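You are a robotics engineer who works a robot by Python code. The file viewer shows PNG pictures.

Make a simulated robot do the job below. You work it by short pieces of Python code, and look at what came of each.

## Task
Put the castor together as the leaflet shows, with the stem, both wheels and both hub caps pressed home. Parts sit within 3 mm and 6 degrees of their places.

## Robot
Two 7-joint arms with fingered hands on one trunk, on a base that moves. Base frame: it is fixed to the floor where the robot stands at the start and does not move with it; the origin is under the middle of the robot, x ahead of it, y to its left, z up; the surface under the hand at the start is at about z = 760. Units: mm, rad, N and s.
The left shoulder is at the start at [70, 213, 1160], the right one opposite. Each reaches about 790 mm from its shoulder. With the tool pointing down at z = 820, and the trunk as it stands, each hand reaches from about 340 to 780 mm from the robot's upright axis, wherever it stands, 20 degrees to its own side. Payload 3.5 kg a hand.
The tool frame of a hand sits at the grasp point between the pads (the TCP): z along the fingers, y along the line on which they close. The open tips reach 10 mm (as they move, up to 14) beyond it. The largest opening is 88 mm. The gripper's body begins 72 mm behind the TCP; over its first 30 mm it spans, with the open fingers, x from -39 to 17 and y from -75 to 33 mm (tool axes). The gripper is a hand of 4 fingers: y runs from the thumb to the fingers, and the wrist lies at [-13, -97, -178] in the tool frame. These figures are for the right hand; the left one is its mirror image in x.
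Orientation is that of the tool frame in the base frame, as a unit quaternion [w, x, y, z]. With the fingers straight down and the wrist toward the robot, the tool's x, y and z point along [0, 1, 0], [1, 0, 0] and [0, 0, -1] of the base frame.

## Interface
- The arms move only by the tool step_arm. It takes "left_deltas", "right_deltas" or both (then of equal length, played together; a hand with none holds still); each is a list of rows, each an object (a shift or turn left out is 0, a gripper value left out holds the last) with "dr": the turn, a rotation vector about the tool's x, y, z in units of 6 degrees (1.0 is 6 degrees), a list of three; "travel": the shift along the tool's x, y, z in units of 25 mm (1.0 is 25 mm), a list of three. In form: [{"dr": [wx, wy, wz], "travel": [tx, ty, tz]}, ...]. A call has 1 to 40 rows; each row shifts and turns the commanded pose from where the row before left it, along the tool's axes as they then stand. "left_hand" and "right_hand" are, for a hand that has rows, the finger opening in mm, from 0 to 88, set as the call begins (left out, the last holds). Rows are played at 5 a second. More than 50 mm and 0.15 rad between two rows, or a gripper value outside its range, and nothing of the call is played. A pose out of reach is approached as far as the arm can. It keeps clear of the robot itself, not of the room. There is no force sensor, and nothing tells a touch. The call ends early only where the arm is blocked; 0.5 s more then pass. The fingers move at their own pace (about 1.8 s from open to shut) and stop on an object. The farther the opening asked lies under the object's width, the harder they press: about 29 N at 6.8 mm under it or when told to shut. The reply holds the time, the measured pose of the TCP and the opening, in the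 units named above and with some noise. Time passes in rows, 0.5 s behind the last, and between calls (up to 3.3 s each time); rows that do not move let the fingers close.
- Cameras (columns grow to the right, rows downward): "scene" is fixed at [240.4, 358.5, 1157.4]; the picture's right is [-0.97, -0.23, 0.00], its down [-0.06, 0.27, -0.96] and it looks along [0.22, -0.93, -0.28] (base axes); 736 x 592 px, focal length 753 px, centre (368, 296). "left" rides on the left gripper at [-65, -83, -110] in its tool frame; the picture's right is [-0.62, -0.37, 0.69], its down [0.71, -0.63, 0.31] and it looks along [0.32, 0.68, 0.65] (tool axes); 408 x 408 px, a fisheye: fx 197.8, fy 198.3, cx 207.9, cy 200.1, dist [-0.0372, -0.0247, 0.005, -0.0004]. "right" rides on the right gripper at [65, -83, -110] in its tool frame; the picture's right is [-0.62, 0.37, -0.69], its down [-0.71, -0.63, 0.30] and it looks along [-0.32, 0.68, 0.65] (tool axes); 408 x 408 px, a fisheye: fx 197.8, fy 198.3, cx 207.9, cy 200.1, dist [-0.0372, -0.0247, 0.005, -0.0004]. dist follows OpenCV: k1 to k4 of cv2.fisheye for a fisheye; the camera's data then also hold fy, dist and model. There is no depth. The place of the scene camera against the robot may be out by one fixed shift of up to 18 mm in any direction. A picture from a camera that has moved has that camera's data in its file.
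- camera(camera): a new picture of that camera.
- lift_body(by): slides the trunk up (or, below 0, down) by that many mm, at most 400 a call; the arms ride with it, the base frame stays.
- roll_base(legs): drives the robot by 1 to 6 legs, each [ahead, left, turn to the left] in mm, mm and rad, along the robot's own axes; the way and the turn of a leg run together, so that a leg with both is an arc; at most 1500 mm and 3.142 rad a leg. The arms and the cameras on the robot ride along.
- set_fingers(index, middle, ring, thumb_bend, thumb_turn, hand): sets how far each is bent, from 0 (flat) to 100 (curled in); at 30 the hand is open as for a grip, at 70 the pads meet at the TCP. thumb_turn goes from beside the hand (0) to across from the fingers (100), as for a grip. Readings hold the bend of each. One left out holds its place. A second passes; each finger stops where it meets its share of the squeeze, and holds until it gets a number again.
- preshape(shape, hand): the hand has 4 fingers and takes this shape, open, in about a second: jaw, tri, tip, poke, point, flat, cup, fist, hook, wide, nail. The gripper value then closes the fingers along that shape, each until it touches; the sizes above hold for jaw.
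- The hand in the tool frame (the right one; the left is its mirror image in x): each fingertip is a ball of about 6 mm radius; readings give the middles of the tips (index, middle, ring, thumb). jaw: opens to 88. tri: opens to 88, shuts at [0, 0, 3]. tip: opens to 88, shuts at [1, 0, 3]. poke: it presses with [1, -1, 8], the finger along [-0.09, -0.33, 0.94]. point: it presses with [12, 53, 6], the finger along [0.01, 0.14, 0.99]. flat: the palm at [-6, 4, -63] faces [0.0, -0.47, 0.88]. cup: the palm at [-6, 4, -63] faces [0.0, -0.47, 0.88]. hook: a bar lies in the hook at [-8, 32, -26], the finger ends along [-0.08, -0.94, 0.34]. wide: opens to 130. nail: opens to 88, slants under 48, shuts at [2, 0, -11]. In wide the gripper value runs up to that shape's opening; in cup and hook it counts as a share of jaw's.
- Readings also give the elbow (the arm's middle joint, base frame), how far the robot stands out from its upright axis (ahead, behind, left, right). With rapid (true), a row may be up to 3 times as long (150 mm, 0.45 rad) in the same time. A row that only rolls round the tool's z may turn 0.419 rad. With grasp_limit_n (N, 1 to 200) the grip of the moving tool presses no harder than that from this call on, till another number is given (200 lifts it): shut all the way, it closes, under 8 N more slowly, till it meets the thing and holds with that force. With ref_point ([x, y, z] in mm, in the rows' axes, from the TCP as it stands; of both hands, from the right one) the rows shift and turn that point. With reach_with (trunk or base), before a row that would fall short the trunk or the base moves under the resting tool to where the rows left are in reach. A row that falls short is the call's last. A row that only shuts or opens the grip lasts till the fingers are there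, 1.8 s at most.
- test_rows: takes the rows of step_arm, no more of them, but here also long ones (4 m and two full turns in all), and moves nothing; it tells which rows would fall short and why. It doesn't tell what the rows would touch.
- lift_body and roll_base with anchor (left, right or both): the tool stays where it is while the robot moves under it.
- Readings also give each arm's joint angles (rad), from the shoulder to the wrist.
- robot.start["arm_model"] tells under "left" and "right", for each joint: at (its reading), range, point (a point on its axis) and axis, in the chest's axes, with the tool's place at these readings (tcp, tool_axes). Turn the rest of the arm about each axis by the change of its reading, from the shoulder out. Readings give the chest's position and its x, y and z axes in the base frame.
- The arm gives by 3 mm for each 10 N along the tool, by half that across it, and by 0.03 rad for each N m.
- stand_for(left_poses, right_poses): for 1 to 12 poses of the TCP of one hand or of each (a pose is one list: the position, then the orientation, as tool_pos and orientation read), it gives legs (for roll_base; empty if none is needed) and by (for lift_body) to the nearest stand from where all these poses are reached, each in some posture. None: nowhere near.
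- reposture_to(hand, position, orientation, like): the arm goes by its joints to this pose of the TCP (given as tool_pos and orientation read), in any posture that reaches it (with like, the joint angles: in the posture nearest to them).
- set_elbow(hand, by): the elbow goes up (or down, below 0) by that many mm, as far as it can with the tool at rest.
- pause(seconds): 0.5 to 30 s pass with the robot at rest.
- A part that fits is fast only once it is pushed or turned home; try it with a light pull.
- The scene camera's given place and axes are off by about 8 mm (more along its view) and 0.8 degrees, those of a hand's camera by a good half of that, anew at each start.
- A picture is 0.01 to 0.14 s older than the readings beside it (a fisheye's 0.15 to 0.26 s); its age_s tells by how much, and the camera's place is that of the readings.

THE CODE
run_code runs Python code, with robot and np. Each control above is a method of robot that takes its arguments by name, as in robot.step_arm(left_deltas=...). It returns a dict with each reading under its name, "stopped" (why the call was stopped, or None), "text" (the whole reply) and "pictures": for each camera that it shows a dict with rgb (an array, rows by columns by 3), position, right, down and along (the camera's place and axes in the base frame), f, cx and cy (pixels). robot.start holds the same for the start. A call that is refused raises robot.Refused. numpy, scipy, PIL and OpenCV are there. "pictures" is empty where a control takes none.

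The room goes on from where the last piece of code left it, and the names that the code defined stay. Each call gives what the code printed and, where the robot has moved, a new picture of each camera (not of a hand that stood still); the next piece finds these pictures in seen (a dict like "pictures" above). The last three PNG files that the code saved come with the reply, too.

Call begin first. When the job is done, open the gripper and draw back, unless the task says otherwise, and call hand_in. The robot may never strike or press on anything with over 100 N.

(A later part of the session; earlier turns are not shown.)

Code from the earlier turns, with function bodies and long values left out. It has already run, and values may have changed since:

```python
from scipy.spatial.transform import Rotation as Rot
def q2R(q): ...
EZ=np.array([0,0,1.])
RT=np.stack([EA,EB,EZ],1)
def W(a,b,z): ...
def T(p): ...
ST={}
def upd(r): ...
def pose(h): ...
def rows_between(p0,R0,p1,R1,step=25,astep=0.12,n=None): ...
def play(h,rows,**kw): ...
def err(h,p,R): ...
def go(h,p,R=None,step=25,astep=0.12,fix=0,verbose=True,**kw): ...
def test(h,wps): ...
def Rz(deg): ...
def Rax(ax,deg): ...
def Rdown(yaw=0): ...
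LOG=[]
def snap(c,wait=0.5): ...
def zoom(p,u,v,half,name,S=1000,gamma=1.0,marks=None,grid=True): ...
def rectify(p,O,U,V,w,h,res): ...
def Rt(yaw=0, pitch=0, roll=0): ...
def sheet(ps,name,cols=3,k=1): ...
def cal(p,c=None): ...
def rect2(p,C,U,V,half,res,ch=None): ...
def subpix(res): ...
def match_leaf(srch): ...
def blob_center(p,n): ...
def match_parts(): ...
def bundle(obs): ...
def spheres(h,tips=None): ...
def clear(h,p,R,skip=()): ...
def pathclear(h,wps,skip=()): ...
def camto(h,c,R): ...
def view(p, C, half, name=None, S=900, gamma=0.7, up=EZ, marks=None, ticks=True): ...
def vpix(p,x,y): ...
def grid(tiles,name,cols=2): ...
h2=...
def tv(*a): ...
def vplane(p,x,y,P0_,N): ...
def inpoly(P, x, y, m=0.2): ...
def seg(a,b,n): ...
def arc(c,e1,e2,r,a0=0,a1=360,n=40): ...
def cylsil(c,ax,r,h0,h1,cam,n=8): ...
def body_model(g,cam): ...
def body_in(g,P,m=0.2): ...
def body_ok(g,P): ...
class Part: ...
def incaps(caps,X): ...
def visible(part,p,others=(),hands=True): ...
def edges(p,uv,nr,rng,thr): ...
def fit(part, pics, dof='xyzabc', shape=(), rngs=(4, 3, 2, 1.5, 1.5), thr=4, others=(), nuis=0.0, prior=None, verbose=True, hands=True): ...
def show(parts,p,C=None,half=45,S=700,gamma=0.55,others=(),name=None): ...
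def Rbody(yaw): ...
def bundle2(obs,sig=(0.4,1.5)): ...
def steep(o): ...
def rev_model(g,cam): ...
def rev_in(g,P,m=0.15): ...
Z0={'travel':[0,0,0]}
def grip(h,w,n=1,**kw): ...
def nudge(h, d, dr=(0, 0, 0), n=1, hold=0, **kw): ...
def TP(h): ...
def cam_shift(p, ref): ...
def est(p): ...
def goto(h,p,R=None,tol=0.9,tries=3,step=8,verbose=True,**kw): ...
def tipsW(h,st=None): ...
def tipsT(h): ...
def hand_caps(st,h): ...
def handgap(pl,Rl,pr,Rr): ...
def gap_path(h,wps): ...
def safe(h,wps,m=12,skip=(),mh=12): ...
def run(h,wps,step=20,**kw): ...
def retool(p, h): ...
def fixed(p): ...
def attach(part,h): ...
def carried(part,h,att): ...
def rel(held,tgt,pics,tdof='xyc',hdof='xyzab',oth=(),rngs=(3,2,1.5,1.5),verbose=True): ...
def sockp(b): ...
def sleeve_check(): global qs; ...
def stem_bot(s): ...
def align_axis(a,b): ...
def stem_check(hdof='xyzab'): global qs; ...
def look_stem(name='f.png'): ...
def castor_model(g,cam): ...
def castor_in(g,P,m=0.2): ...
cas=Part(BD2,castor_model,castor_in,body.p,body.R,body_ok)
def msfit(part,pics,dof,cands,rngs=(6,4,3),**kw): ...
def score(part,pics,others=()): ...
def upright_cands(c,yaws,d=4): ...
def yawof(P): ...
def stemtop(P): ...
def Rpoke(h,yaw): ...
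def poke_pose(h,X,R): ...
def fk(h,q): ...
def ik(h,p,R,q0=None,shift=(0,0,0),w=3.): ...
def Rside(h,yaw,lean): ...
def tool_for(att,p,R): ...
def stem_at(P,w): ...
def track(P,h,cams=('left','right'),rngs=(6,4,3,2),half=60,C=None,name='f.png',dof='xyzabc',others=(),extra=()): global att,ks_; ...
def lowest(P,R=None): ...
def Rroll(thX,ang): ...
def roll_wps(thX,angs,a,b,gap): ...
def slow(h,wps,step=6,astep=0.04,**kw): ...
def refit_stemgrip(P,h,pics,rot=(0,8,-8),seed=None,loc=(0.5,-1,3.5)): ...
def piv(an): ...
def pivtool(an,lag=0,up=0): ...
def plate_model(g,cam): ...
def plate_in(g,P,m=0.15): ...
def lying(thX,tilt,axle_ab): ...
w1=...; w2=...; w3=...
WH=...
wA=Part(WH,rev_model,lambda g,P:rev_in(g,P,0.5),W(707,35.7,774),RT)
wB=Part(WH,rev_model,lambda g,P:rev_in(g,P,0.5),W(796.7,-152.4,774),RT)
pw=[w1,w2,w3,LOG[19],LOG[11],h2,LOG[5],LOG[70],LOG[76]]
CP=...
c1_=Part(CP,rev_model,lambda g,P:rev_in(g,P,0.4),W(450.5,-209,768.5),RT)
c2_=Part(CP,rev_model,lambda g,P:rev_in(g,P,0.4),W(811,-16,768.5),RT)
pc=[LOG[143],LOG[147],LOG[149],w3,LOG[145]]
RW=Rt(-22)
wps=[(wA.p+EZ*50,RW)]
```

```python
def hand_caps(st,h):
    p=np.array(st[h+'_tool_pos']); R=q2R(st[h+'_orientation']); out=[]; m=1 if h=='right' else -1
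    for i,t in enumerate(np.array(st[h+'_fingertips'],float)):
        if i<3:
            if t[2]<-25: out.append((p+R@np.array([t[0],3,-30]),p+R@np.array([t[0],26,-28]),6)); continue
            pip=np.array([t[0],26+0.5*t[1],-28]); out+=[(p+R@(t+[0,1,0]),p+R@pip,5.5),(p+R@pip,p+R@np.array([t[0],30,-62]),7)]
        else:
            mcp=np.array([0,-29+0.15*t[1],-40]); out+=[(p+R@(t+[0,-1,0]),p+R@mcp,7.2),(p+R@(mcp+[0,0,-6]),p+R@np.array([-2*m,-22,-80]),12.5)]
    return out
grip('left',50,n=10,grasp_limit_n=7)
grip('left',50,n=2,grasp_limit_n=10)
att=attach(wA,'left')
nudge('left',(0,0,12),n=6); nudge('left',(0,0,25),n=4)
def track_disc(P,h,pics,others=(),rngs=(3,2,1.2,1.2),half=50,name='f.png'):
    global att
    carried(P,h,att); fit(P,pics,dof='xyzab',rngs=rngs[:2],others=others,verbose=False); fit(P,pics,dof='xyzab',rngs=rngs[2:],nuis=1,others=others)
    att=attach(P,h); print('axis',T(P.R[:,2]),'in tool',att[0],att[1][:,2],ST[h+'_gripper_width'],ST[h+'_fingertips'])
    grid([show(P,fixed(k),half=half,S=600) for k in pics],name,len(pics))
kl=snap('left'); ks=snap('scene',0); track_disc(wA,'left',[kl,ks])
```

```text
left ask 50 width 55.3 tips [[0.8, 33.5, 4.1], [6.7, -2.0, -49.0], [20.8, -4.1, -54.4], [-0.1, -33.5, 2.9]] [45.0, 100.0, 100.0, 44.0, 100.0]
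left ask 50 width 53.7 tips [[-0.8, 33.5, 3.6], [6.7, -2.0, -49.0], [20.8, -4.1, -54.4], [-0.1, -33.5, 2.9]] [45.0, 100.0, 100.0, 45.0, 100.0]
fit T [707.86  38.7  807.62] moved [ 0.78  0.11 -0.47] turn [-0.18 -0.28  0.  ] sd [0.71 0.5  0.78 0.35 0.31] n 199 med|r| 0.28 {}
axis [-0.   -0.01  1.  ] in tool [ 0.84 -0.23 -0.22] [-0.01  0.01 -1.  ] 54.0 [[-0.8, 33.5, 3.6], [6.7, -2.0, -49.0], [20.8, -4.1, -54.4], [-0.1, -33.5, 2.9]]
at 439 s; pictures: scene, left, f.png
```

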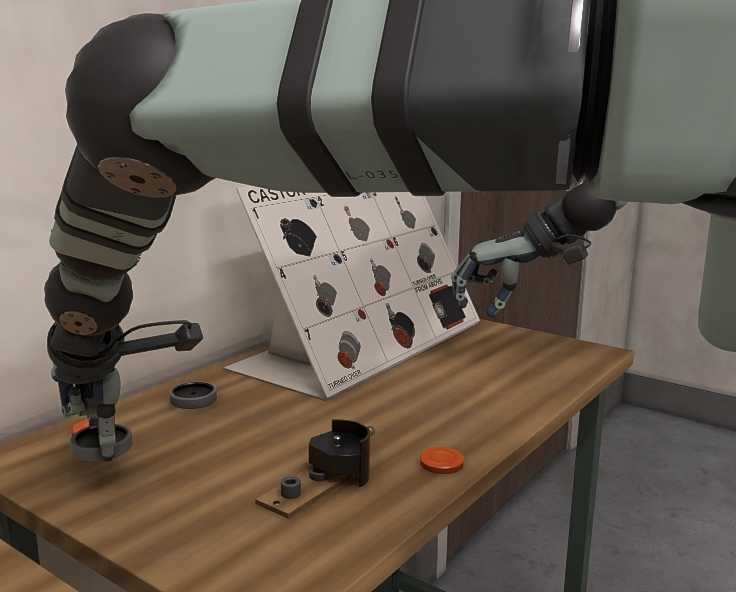

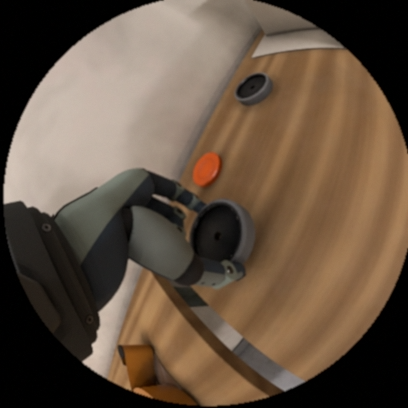

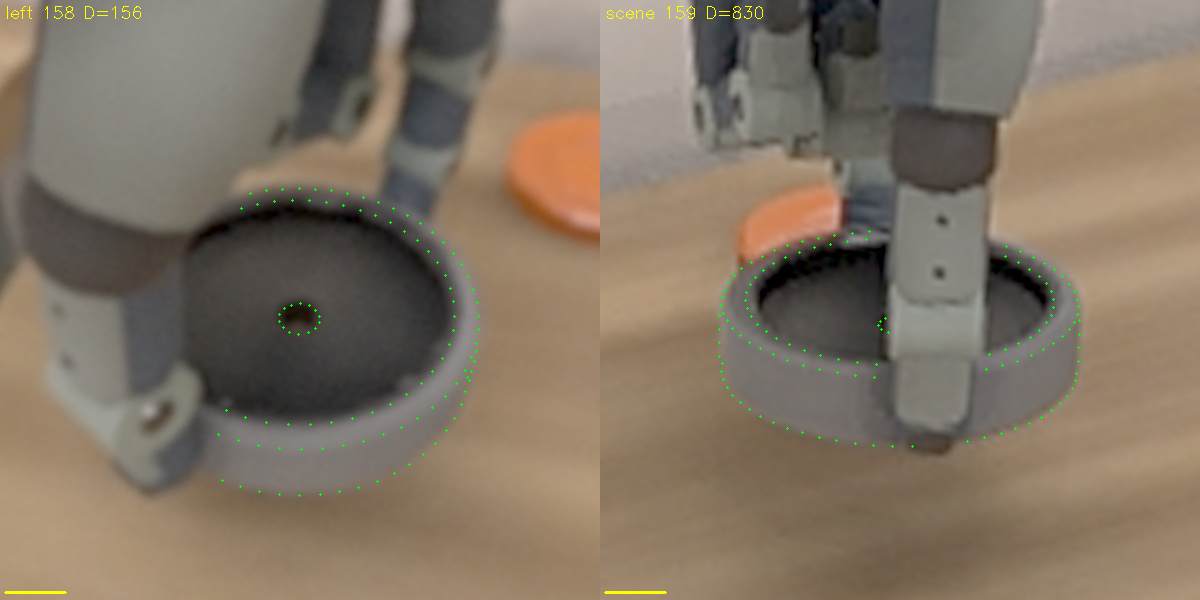

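```python
def axp(P,y): return P.p+P.R[:,1]*y
def disc_pose(h,P,att,top,axis,yaw):
    R=Rt(yaw); R=align_axis(R@att[1][:,2],axis)@R; return top-R@att[0],R
wr=[(W(560,-380,900),Rt(35,20)),camto('right',W(500,-250,905),Rt(55,22)),camto('right',W(505,-222,880),Rt(58,25))]
if safe('right',wr):
    run('right',wr,step=15,right_hand=8)
    kr=snap('right'); ks=snap('scene',0); fit(cas,[kr,ks],nuis=1,rngs=(4,3,2,1.5)); print(T(cas.R[:,0]),T(cas.R[:,1]))
    thX=np.degrees(np.arctan2(T(cas.R[:,0])[1],T(cas.R[:,0])[0])); YW=thX-13; print(YW)
    wl=[(W(680,10,860),RW),(W(560,-90,865),RW),disc_pose('left',wA,att,axp(cas,24.7+13+14),cas.R[:,1],YW)]
    if safe('left',wl):
        run('left',wl,step=12)
        kl=snap('left'); kr=snap('right',0); ks=snap('scene',0); carried(wA,'left',att)
        fit(cas,[kl,kr,ks],nuis=1,others=[wA],rngs=(3,2,1.5)); qs=[fixed(k) for k in(kl,kr,ks)]
        fit(wA,qs,dof='xyzab',others=[cas],rngs=(3,2,1.2,1.2)); att=attach(wA,'left')
        print('wheel bottom in body',cas.R.T@(wA.p-wA.R[:,2]*13-cas.p),'axis',cas.R.T@wA.R[:,2])
        grid([show([wA,cas],k,C=axp(cas,25),half=55,S=600) for k in qs],'f.png',3)
```

```text
OK [array([ 560., -380.,  900.]), array([ 621.02, -190.49,  834.1 ]), array([ 624.62, -153.23,  815.38])] [(84.4, 'table', 3), (53.1, 'body', 3), (34.5, 'body', 10)] [(328.4, 15, 4), (141.7, 15, 4), (114.1, 15, 4)] every row is in reach
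right at T [ 625.41 -152.46  814.1 ] err [-0.79 -0.77  1.28] [ 0.25 -0.02 -0.31] w 8.9 j [1.55, 0.431, 0.714, 1.375, -0.372, -0.054, -1.457] elbow [ 391.6  -445.87 1134.2 ]
fit T [ 519.94 -114.47  786.83] moved [ 0.39  0.69 -0.36] turn [0.05 0.12 0.1 ] sd [0.46 0.44 0.44 0.14 0.15 0.14] n 456 med|r| 0.26 {}
[ 0.99 -0.16 -0.01] [ 0.01 -0.04  1.  ]
-22.175529342439162
OK [array([680.,  10., 860.]), array([560., -90., 865.]), array([ 520.22, -117.31,  838.25])] [(22.4, 'wA', 0), (43.2, 'body', 3), (15.1, 'body', 0)] [(114.7, 4, 6), (16.8, 4, 5), (14.4, 4, 5)] every row is in reach
left at T [ 518.26 -122.6   841.2 ] err [ 1.96  5.29 -2.95] [ 0.09 -0.28 -0.5 ] w 53.9 j [1.731, 0.264, 1.079, 1.88, 0.852, 0.571, -0.456] elbow [ 399.53  140.71 1193.4 ]
fit T [ 519.61 -114.73  787.  ] moved [-0.33 -0.26  0.18] turn [-0.08  0.35 -0.2 ] sd [0.37 0.35 0.39 0.14 0.16 0.13] n 525 med|r| 0.25 {}
fit T [ 518.32 -121.7   842.1 ] moved [-0.33 -0.3   1.07] turn [-0.59 -0.64  0.  ] sd [0.07 0.09 0.05 0.15 0.18] n 314 med|r| 0.33 {}
wheel bottom in body [-0.99 42.3   5.3 ] axis [-0.02  1.   -0.01]
at 451 s; pictures: scene, right, left, f.png
```

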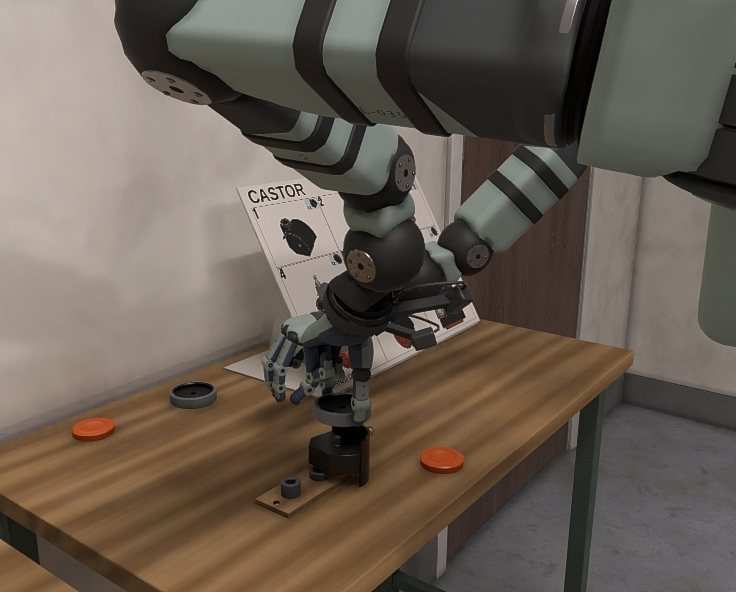

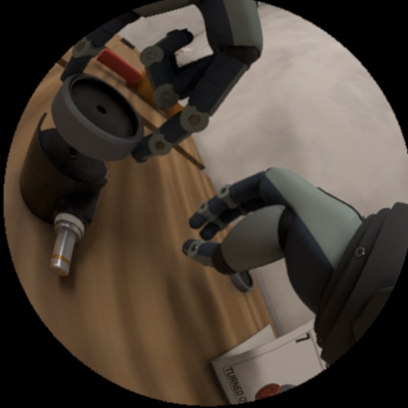

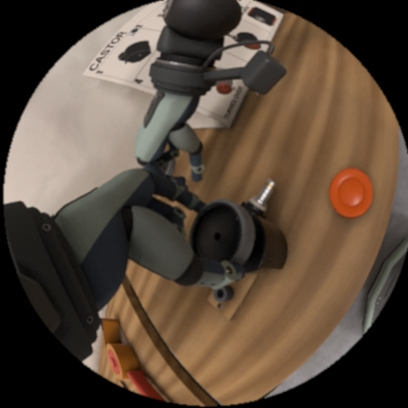

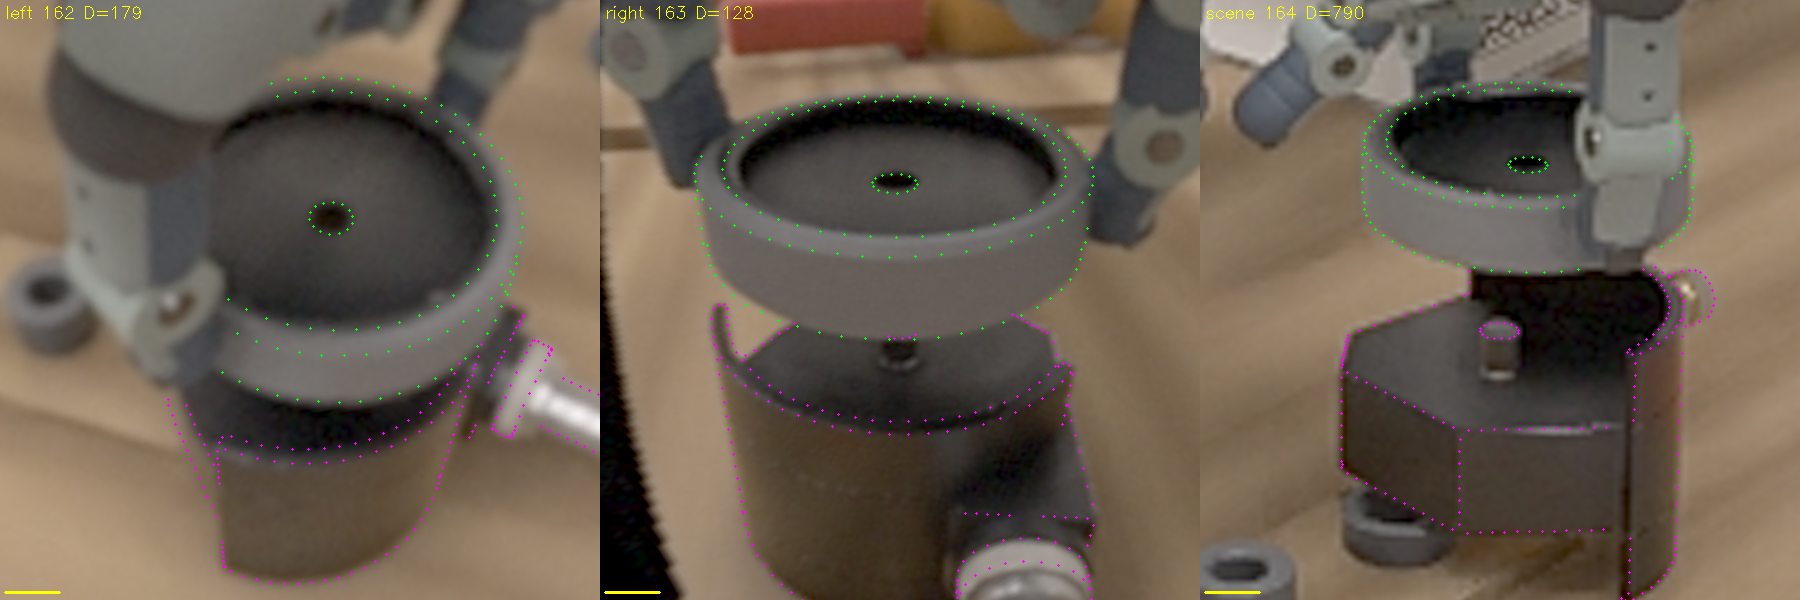

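```python
def disc_check(P,h,tgt,sgn=1,oth=(),cams=('left','right','scene'),name='f.png',half=50,tdof='xyzabc',rngs=(2.5,1.5,1.2,1.2)):
    global att,qs
    pics=[snap(c,0.5 if i==0 else 0) for i,c in enumerate(cams)]
    if h: carried(P,h,att)
    fit(tgt,pics,dof=tdof,nuis=1,others=[P]+list(oth),rngs=(3,2,1.5),verbose=False); qs=[fixed(k) for k in pics]
    fit(P,qs,dof='xyzab',others=[tgt]+list(oth),rngs=rngs,verbose=False)
    if h: att=attach(P,h)
    e=tgt.R.T@(P.p-P.R[:,2]*P.g['t']-tgt.p); ax=tgt.R.T@P.R[:,2]
    print('bottom in body',e,'tilt deg',np.degrees(ax[[0,2]]),'body',T(tgt.p),T(tgt.R[:,1]*sgn),'sc %.2f %.2f'%(score(tgt,qs,[P]),score(P,qs,[tgt])),('in tool %s TCP %s'%(att[0],TP(h))) if h else '')
    if name: grid([show([P,tgt]+list(oth),k,C=axp(tgt,22*sgn),half=half,S=600) for k in qs],name,len(qs))
    return e,ax
def disc_move(P,h,tgt,goal,sgn=1,gain=1.0,n=None,rot=True):
    # move so that the disc's bottom centre goes to 'goal' (body frame), axis parallel to the axle
    p0,R0=pose(h); bot=P.p-P.R[:,2]*P.g['t']; D=align_axis(P.R[:,2],tgt.R[:,1]*sgn) if rot else np.eye(3)
    D=Rot.from_rotvec(Rot.from_matrix(D).as_rotvec()*gain).as_matrix()
    g=bot+gain*(tgt.p+tgt.R@np.array(goal,float)-bot)
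    return play(h,rows_between(p0,R0,g+D@(p0-bot),D@R0,step=2.5,astep=0.03,n=n)+[Z0])
disc_move(wA,'left',cas,(0,30,-0.4)); e,ax=disc_check(wA,'left',cas)
for i in range(4):
    disc_move(wA,'left',cas,(0,27,-0.4),gain=1.0 if i==0 else 0.8,rot=np.abs(np.degrees(ax[[0,2]])).max()>1); e,ax=disc_check(wA,'left',cas)
    if np.hypot(e[0],e[2]+0.4)<0.5: break
```

```text
bottom in body [ 1.4  29.61 -1.39] tilt deg [-0.27 -0.09] body [ 519.75 -114.76  786.45] [ 0.01 -0.04  1.  ] sc 0.58 0.55 in tool [-0.01 -1.   -1.22] TCP [ 522.7  -115.47  827.8 ]
bottom in body [-1.02 25.68 -0.6 ] tilt deg [ 0.19 -0.19] body [ 519.65 -114.91  787.08] [ 0.01 -0.04  1.  ] sc 0.57 0.56 in tool [-0.15 -1.28 -1.03] TCP [ 520.52 -115.97  824.7 ]
bottom in body [ 0.28 28.25 -0.36] tilt deg [-0.44 -0.2 ] body [ 519.51 -114.49  786.57] [ 0.01 -0.04  1.  ] sc 0.58 0.55 in tool [ 0.17 -0.98 -0.96] TCP [ 521.05 -116.18  826.8 ]
at 455 s; pictures: scene, left, f.png
```

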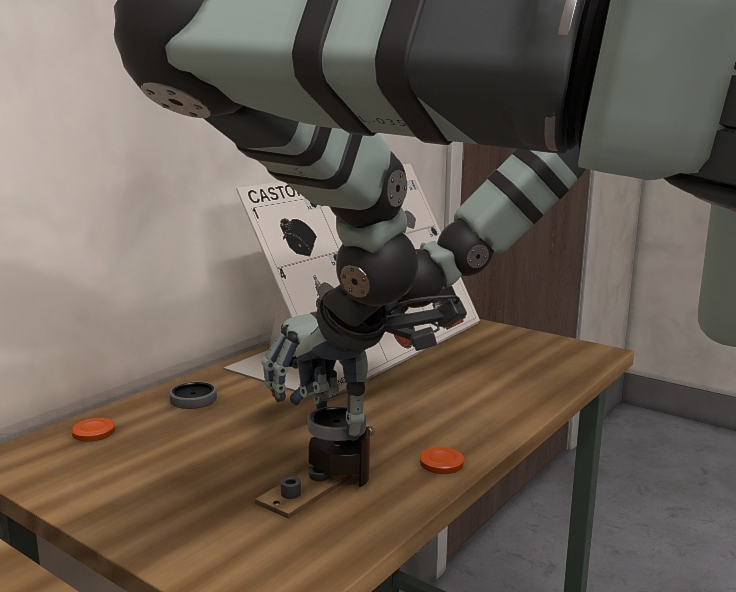

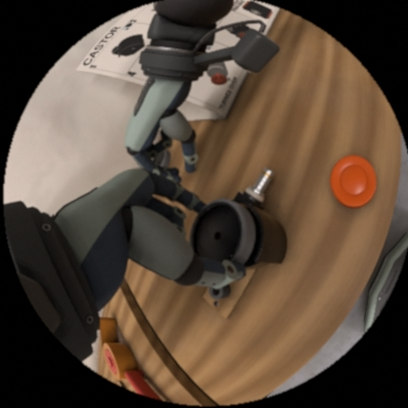

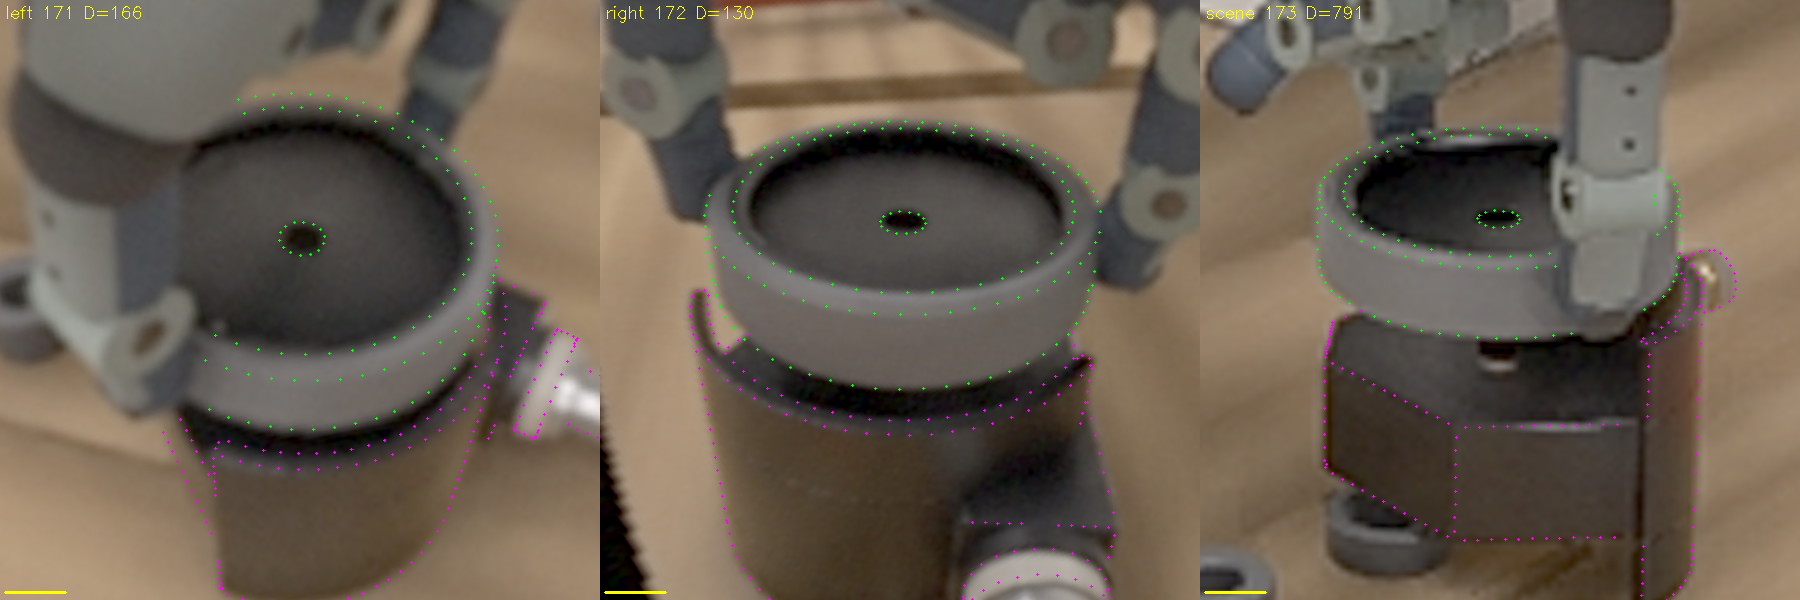

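```python
disc_move(wA,'left',cas,(0,22,-0.3),n=7,rot=False); e,ax=disc_check(wA,'left',cas,name='f0.png')
if np.hypot(e[0],e[2])<0.9 and e[1]<24 and np.abs(np.degrees(ax[[0,2]])).max()<2:
    disc_move(wA,'left',cas,(e[0]*0.4,17.5,e[2]*0.4),n=7,rot=False); e,ax=disc_check(wA,'left',cas)
```

```text
bottom in body [-1.33 22.18 -0.53] tilt deg [0.51 0.09] body [ 520.02 -114.77  786.84] [ 0.01 -0.04  1.  ] sc 0.57 0.54 in tool [ 0.48 -0.25 -2.41] TCP [ 519.31 -115.94  819.6 ]
at 458 s; pictures: scene, left, f0.png
```

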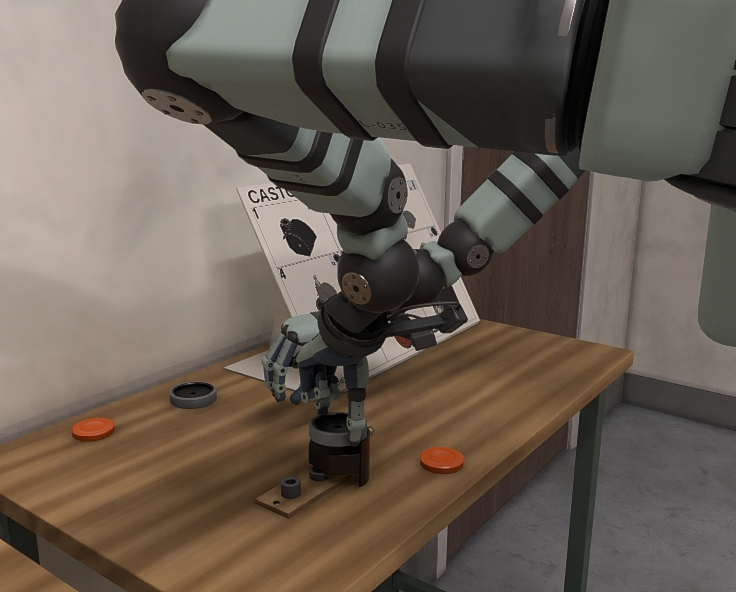

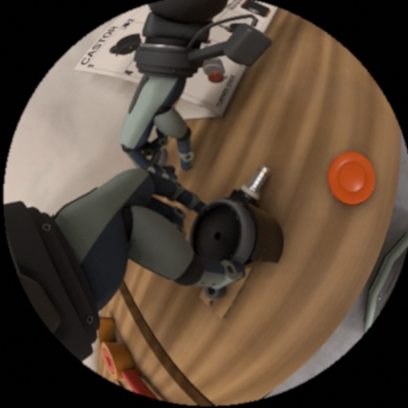

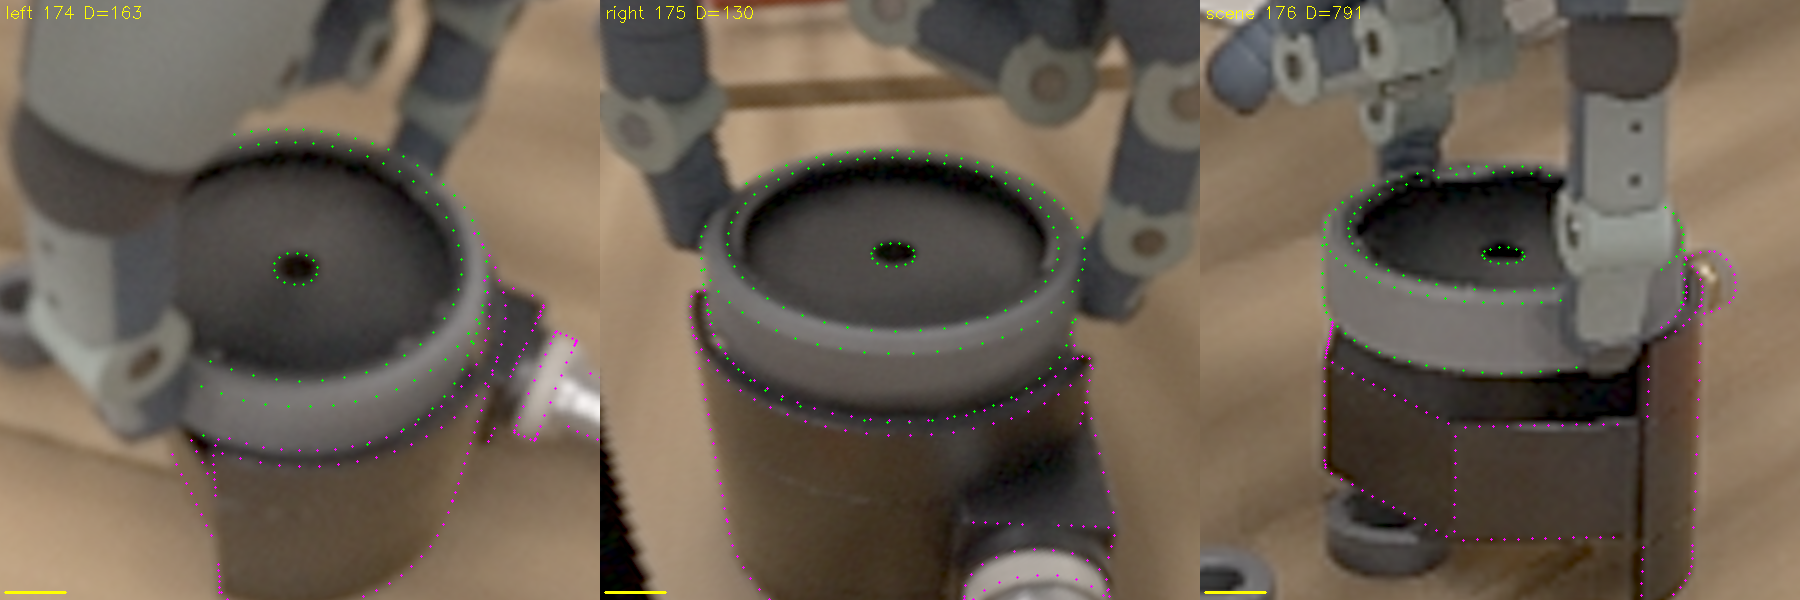

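```python
for i in range(4):
    disc_move(wA,'left',cas,(0,21.8,-0.1),gain=0.7,n=1,rot=False); e,ax=disc_check(wA,'left',cas,name='f0.png')
    if np.hypot(e[0],e[2])<0.6: break
if np.hypot(e[0],e[2])<0.8:
    disc_move(wA,'left',cas,(0,17.5,0),n=7,rot=False); e,ax=disc_check(wA,'left',cas)
```

```text
bottom in body [ 0.07 21.75 -0.37] tilt deg [-0.67 -0.12] body [ 519.9  -114.28  786.85] [ 0.01 -0.04  1.  ] sc 0.57 0.52 in tool [ 0.18 -0.19 -0.77] TCP [ 520.42 -115.47  820.8 ]
bottom in body [ 0.73 16.78 -0.15] tilt deg [1.03 0.86] body [ 520.87 -114.13  786.81] [ 0.02 -0.03  1.  ] sc 0.56 0.46 in tool [ 0.24 -0.03 -1.84] TCP [ 522.29 -115.53  814.7 ]
at 461 s; pictures: scene, left, f0.png, f.png
```

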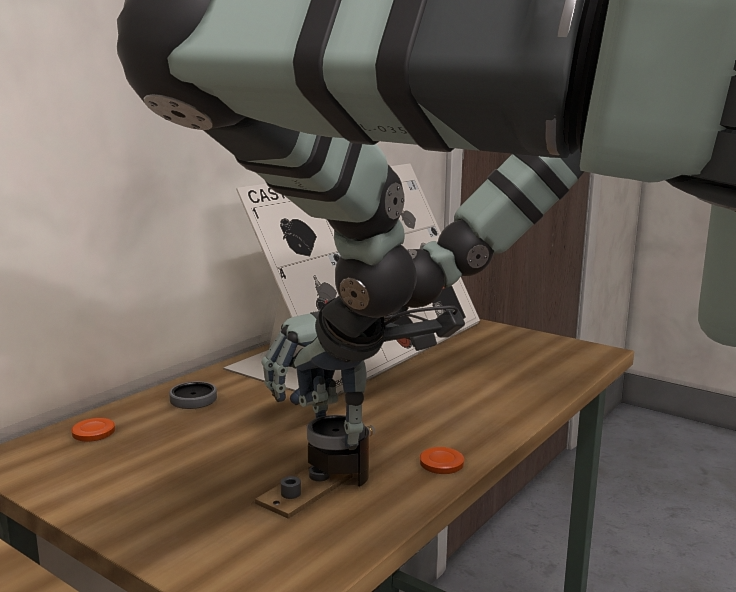

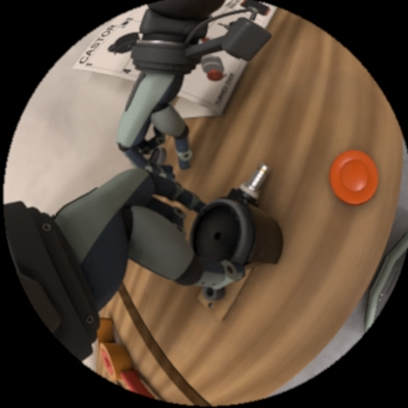

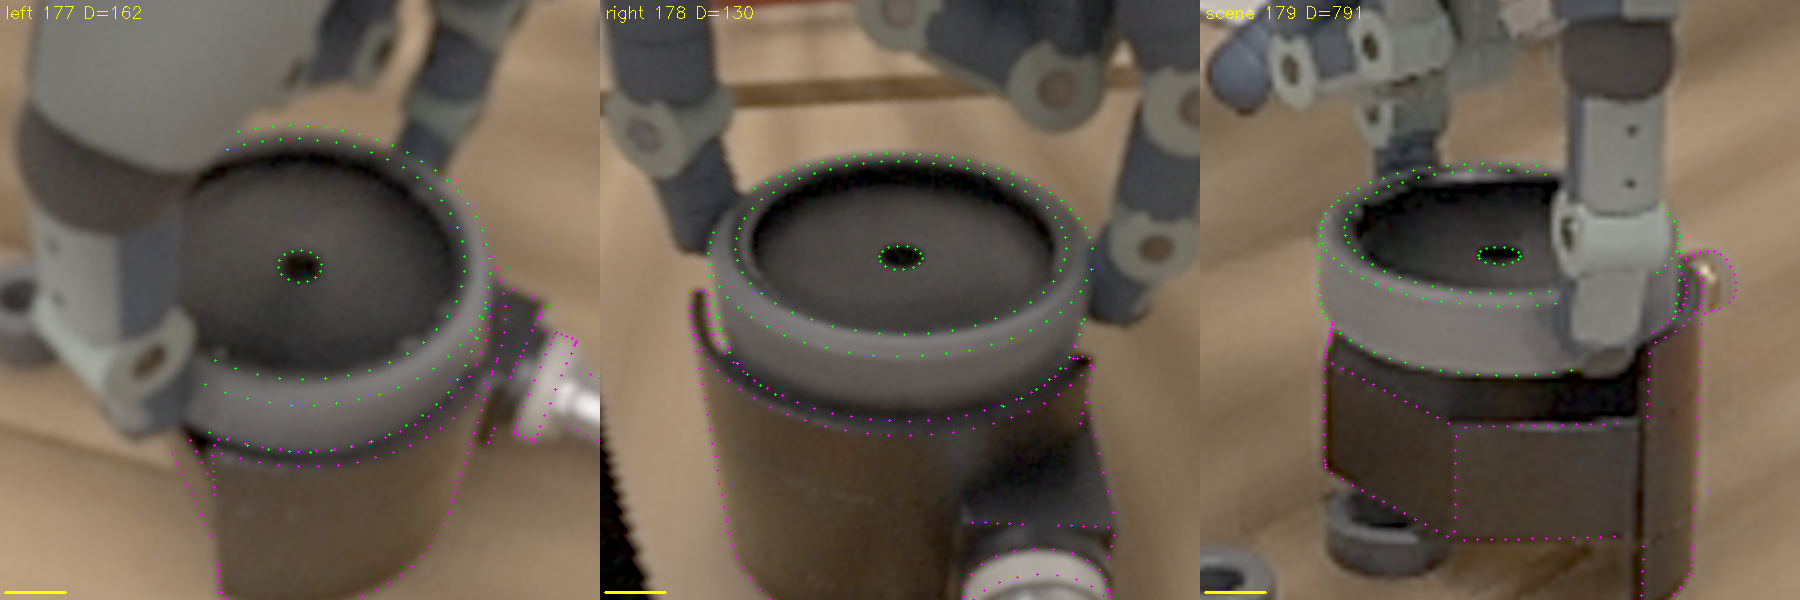

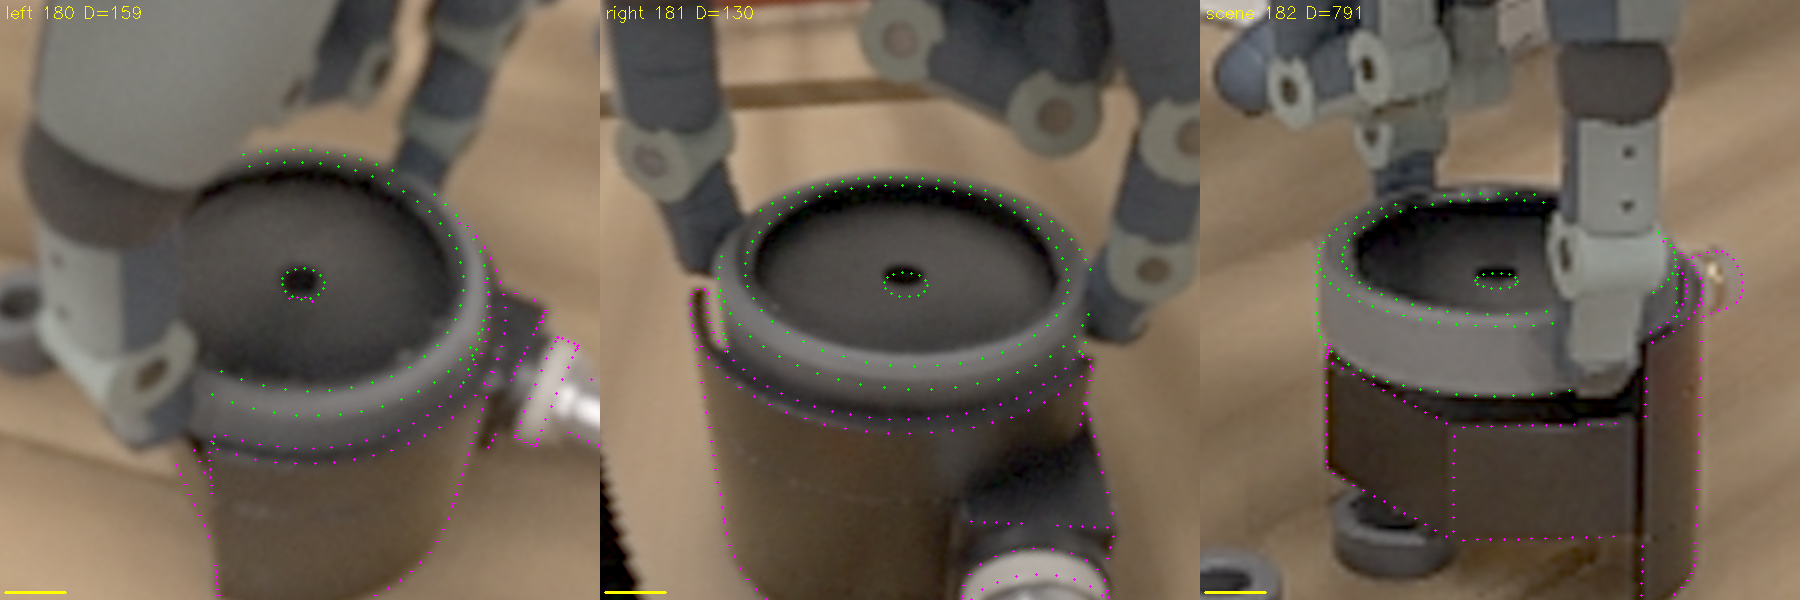

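```python
wA.p=wA.p+EZ*0.9; att=attach(wA,'left')
nudge('left',(-0.5,0,-3.5),n=6,hold=1); e,ax=disc_check(wA,'left',cas,rngs=(3,2,1.5,1.2))
```

```text
bottom in body [-0.3 14.4 -0.5] tilt deg [0.71 0.26] body [ 521.27 -114.98  786.8 ] [ 0.01 -0.03  1.  ] sc 0.55 0.60 in tool [-0.59  1.4  -1.76] TCP [ 520.26 -114.34  812.5 ]
at 463 s; pictures: scene, left, f.png
```

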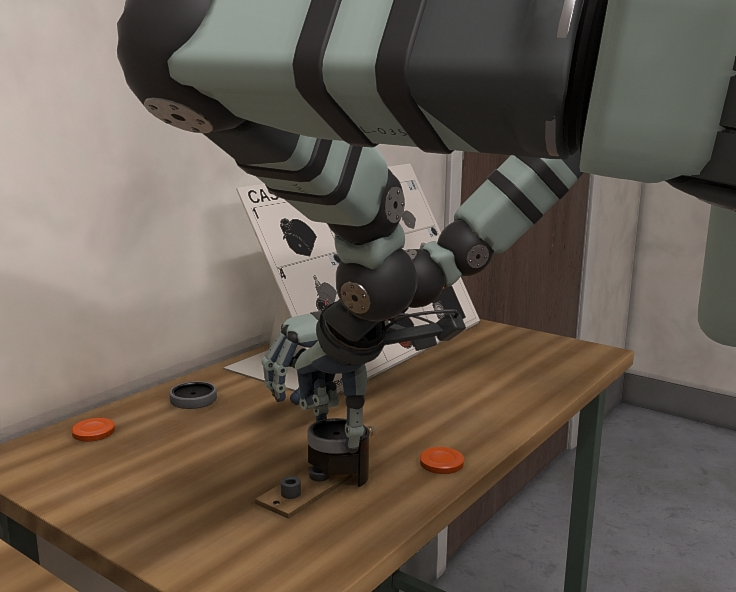

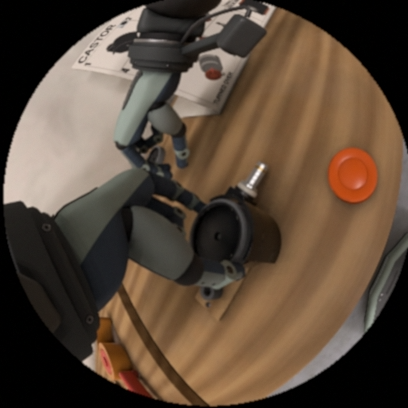

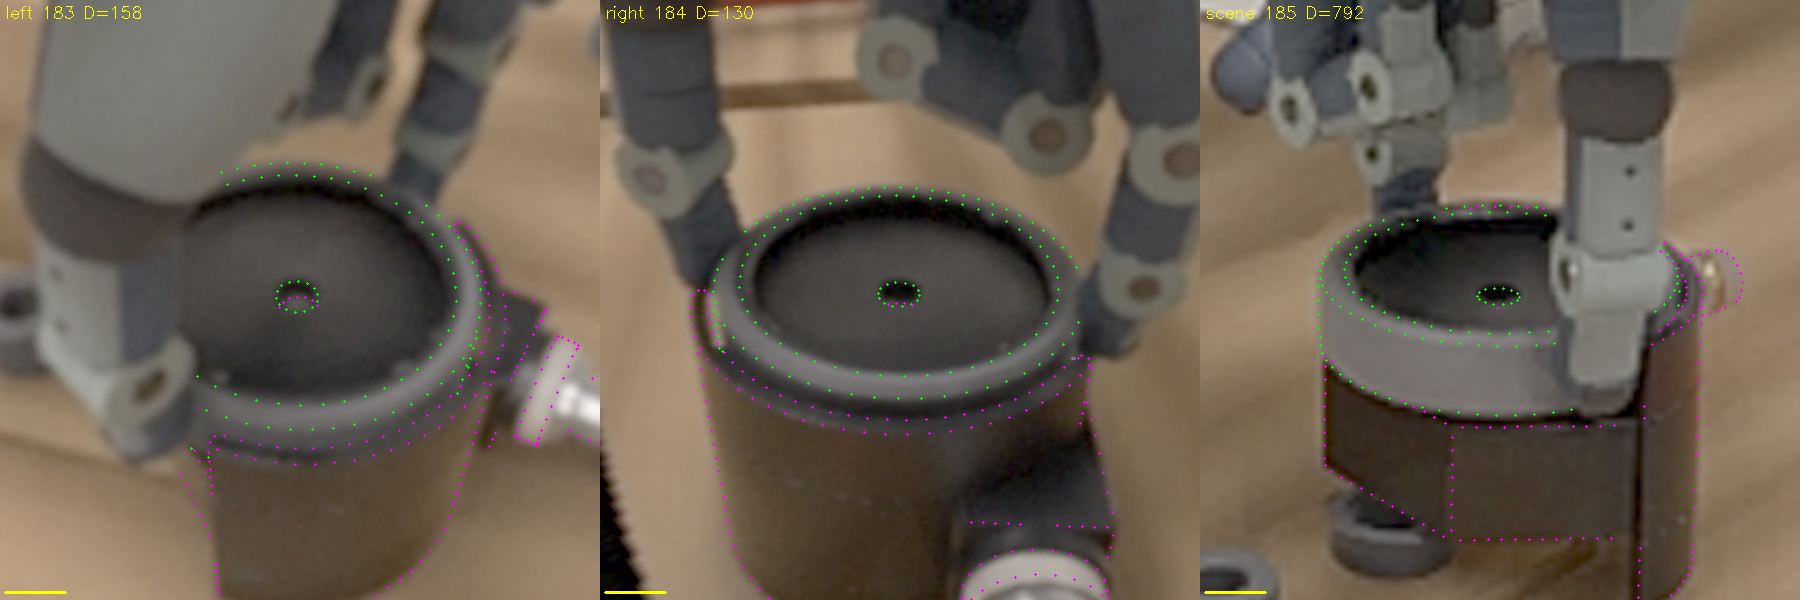

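```python
nudge('left',(0,0,-3),n=5,hold=1); e,ax=disc_check(wA,'left',cas,rngs=(3,2,1.5,1.2),name='f0.png')
grip('left',72,n=5)
nudge('left',(0,0,18),n=6); nudge('left',(-5,10,25),n=4)
e,ax=disc_check(wA,None,cas,rngs=(3,2,1.5,1.2))
```

```text
bottom in body [-0.46 11.35  0.55] tilt deg [ 0.64 -0.29] body [ 520.69 -114.72  787.35] [ 0.01 -0.03  1.  ] sc 0.52 0.57 in tool [-0.59  0.05 -1.69] TCP [ 520.74 -115.22  810.  ]
left ask 72 width 72.1 tips [[-0.4, 42.2, 3.3], [6.6, -4.0, -40.3], [21.0, -6.3, -47.7], [-0.5, -43.6, 3.1]] [37.0, 93.0, 95.0, 37.0, 99.0]
bottom in body [-1.17 11.8   0.02] tilt deg [0.52 0.43] body [ 520.54 -114.74  786.44] [ 0.01 -0.03  1.  ] sc 0.52 0.55
at 470 s; pictures: scene, left, f0.png, f.png
```

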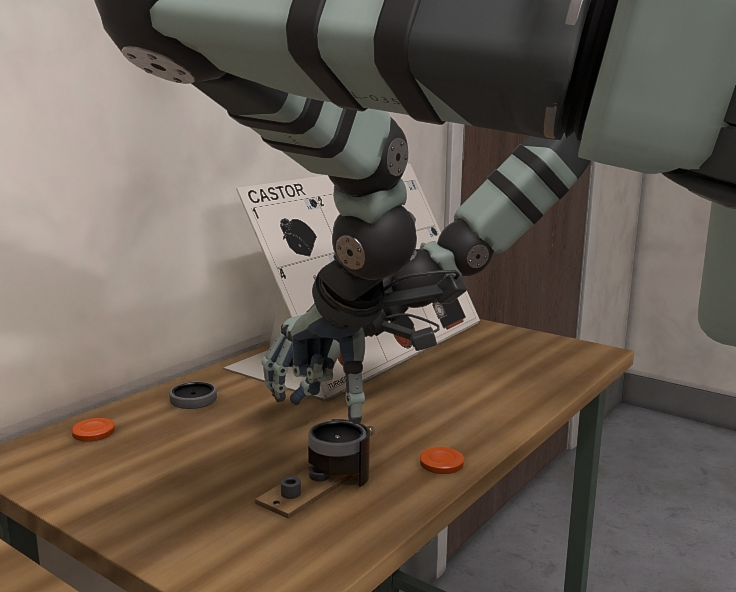

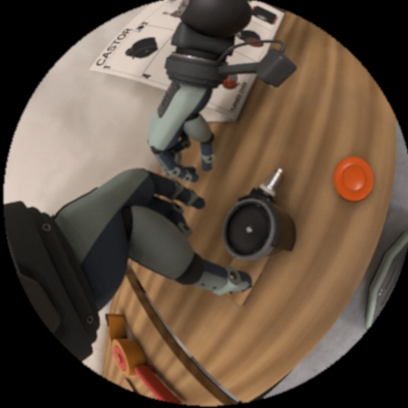

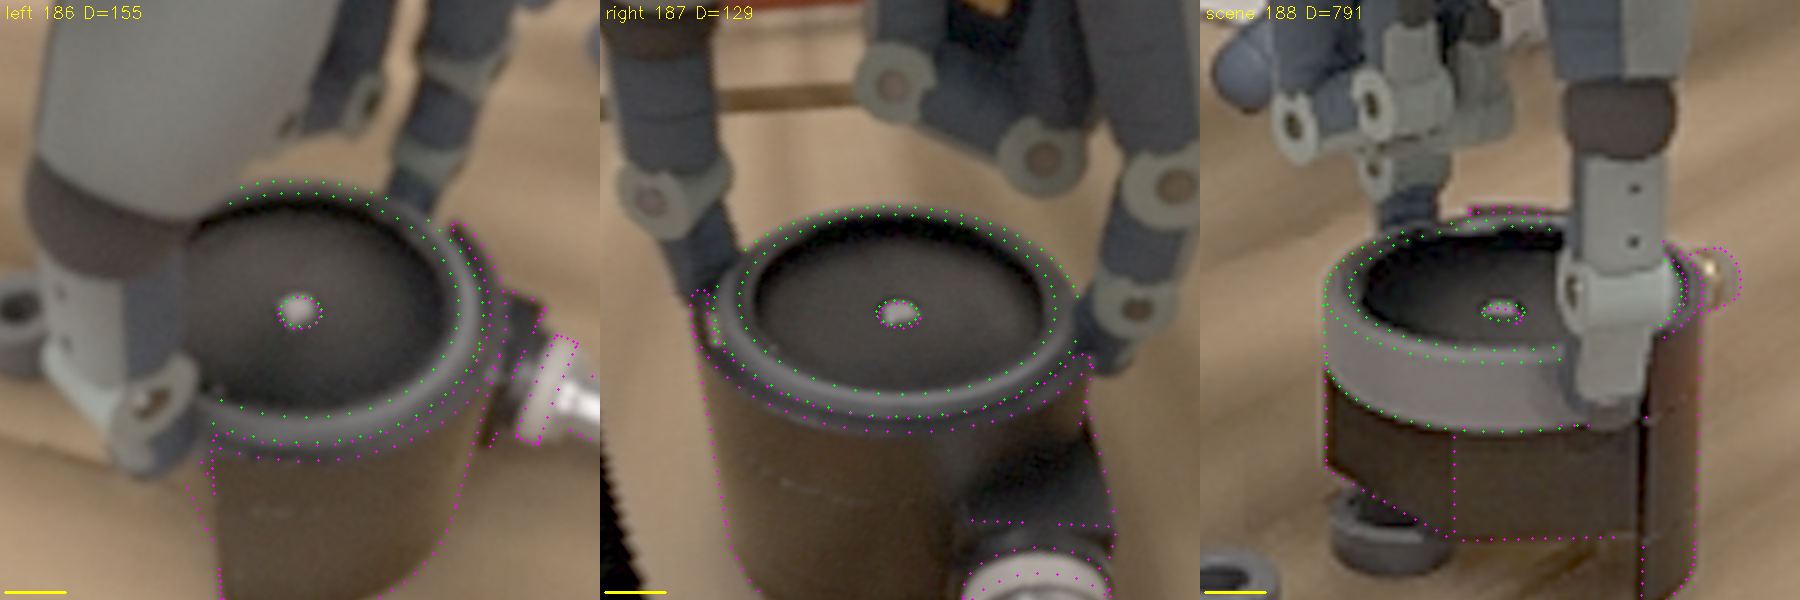

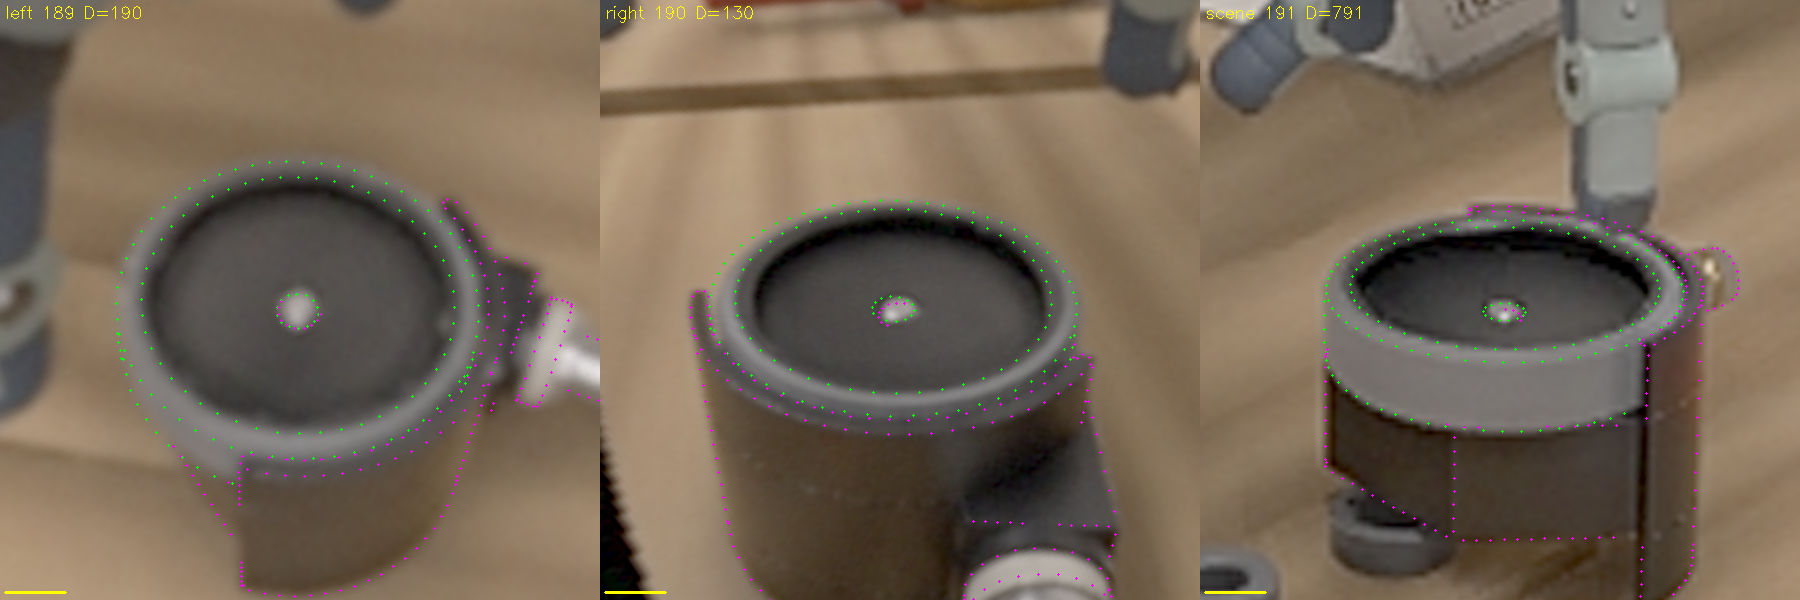

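```python
def to_poke(h):
    upd(robot.preshape(shape='poke',hand=h)); grip(h,0,n=6,grasp_limit_n=200)
nudge('left',(-10,15,15),n=3)
to_poke('left')
Rp=Rpoke('left',-25); P1=cas.p+cas.R@np.array([1.0,20.0,7.5])
wps=[(poke_pose('left',P1+EZ*40,Rp),Rp)]
if safe('left',wps,m=5):
    run('left',wps,step=8); goto('left',poke_pose('left',P1+EZ*9,Rp),Rp,step=5)
    kl=snap('left'); kr=snap('right',0); ks=snap('scene',0); print(cas.R.T@(tipsW('left')[0]-cas.p))
    grid([view(k,P1,45,S=600,marks=[(np.array([tipsW('left')[0],P1]),(255,0,0))]) for k in(kl,kr,ks)],'f.png',3)
```

```text
left ask 0 width 0.1 tips [[-2.9, 1.3, 2.9], [7.4, -2.9, -40.3], [21.4, -6.1, -45.9], [-5.2, -1.2, -34.0]] [71.0, 93.0, 95.0, 100.0, 100.0]
OK [array([ 519.76, -119.2 ,  848.23])] [(27.2, 'body', 0)] [(41.6, 6, 5)] every row is in reach
left at T [ 520.84 -118.99  848.9 ] err [-1.08 -0.21 -0.67] [-0.26  0.14  0.25] w 0.1 j [1.639, 0.494, 0.878, 2.066, 0.028, 0.915, -1.075] elbow [ 379.97  204.58 1159.1 ]
left at T [ 520.7  -119.16  817.9 ] err [-0.94 -0.04 -0.67] [ 0.03 -0.16 -0.15] w 0.1 j [1.571, 0.468, 0.815, 2.002, -0.124, 0.904, -1.171]
[ 1.86 29.48  7.09]
at 480 s; pictures: scene, left, f.png
```

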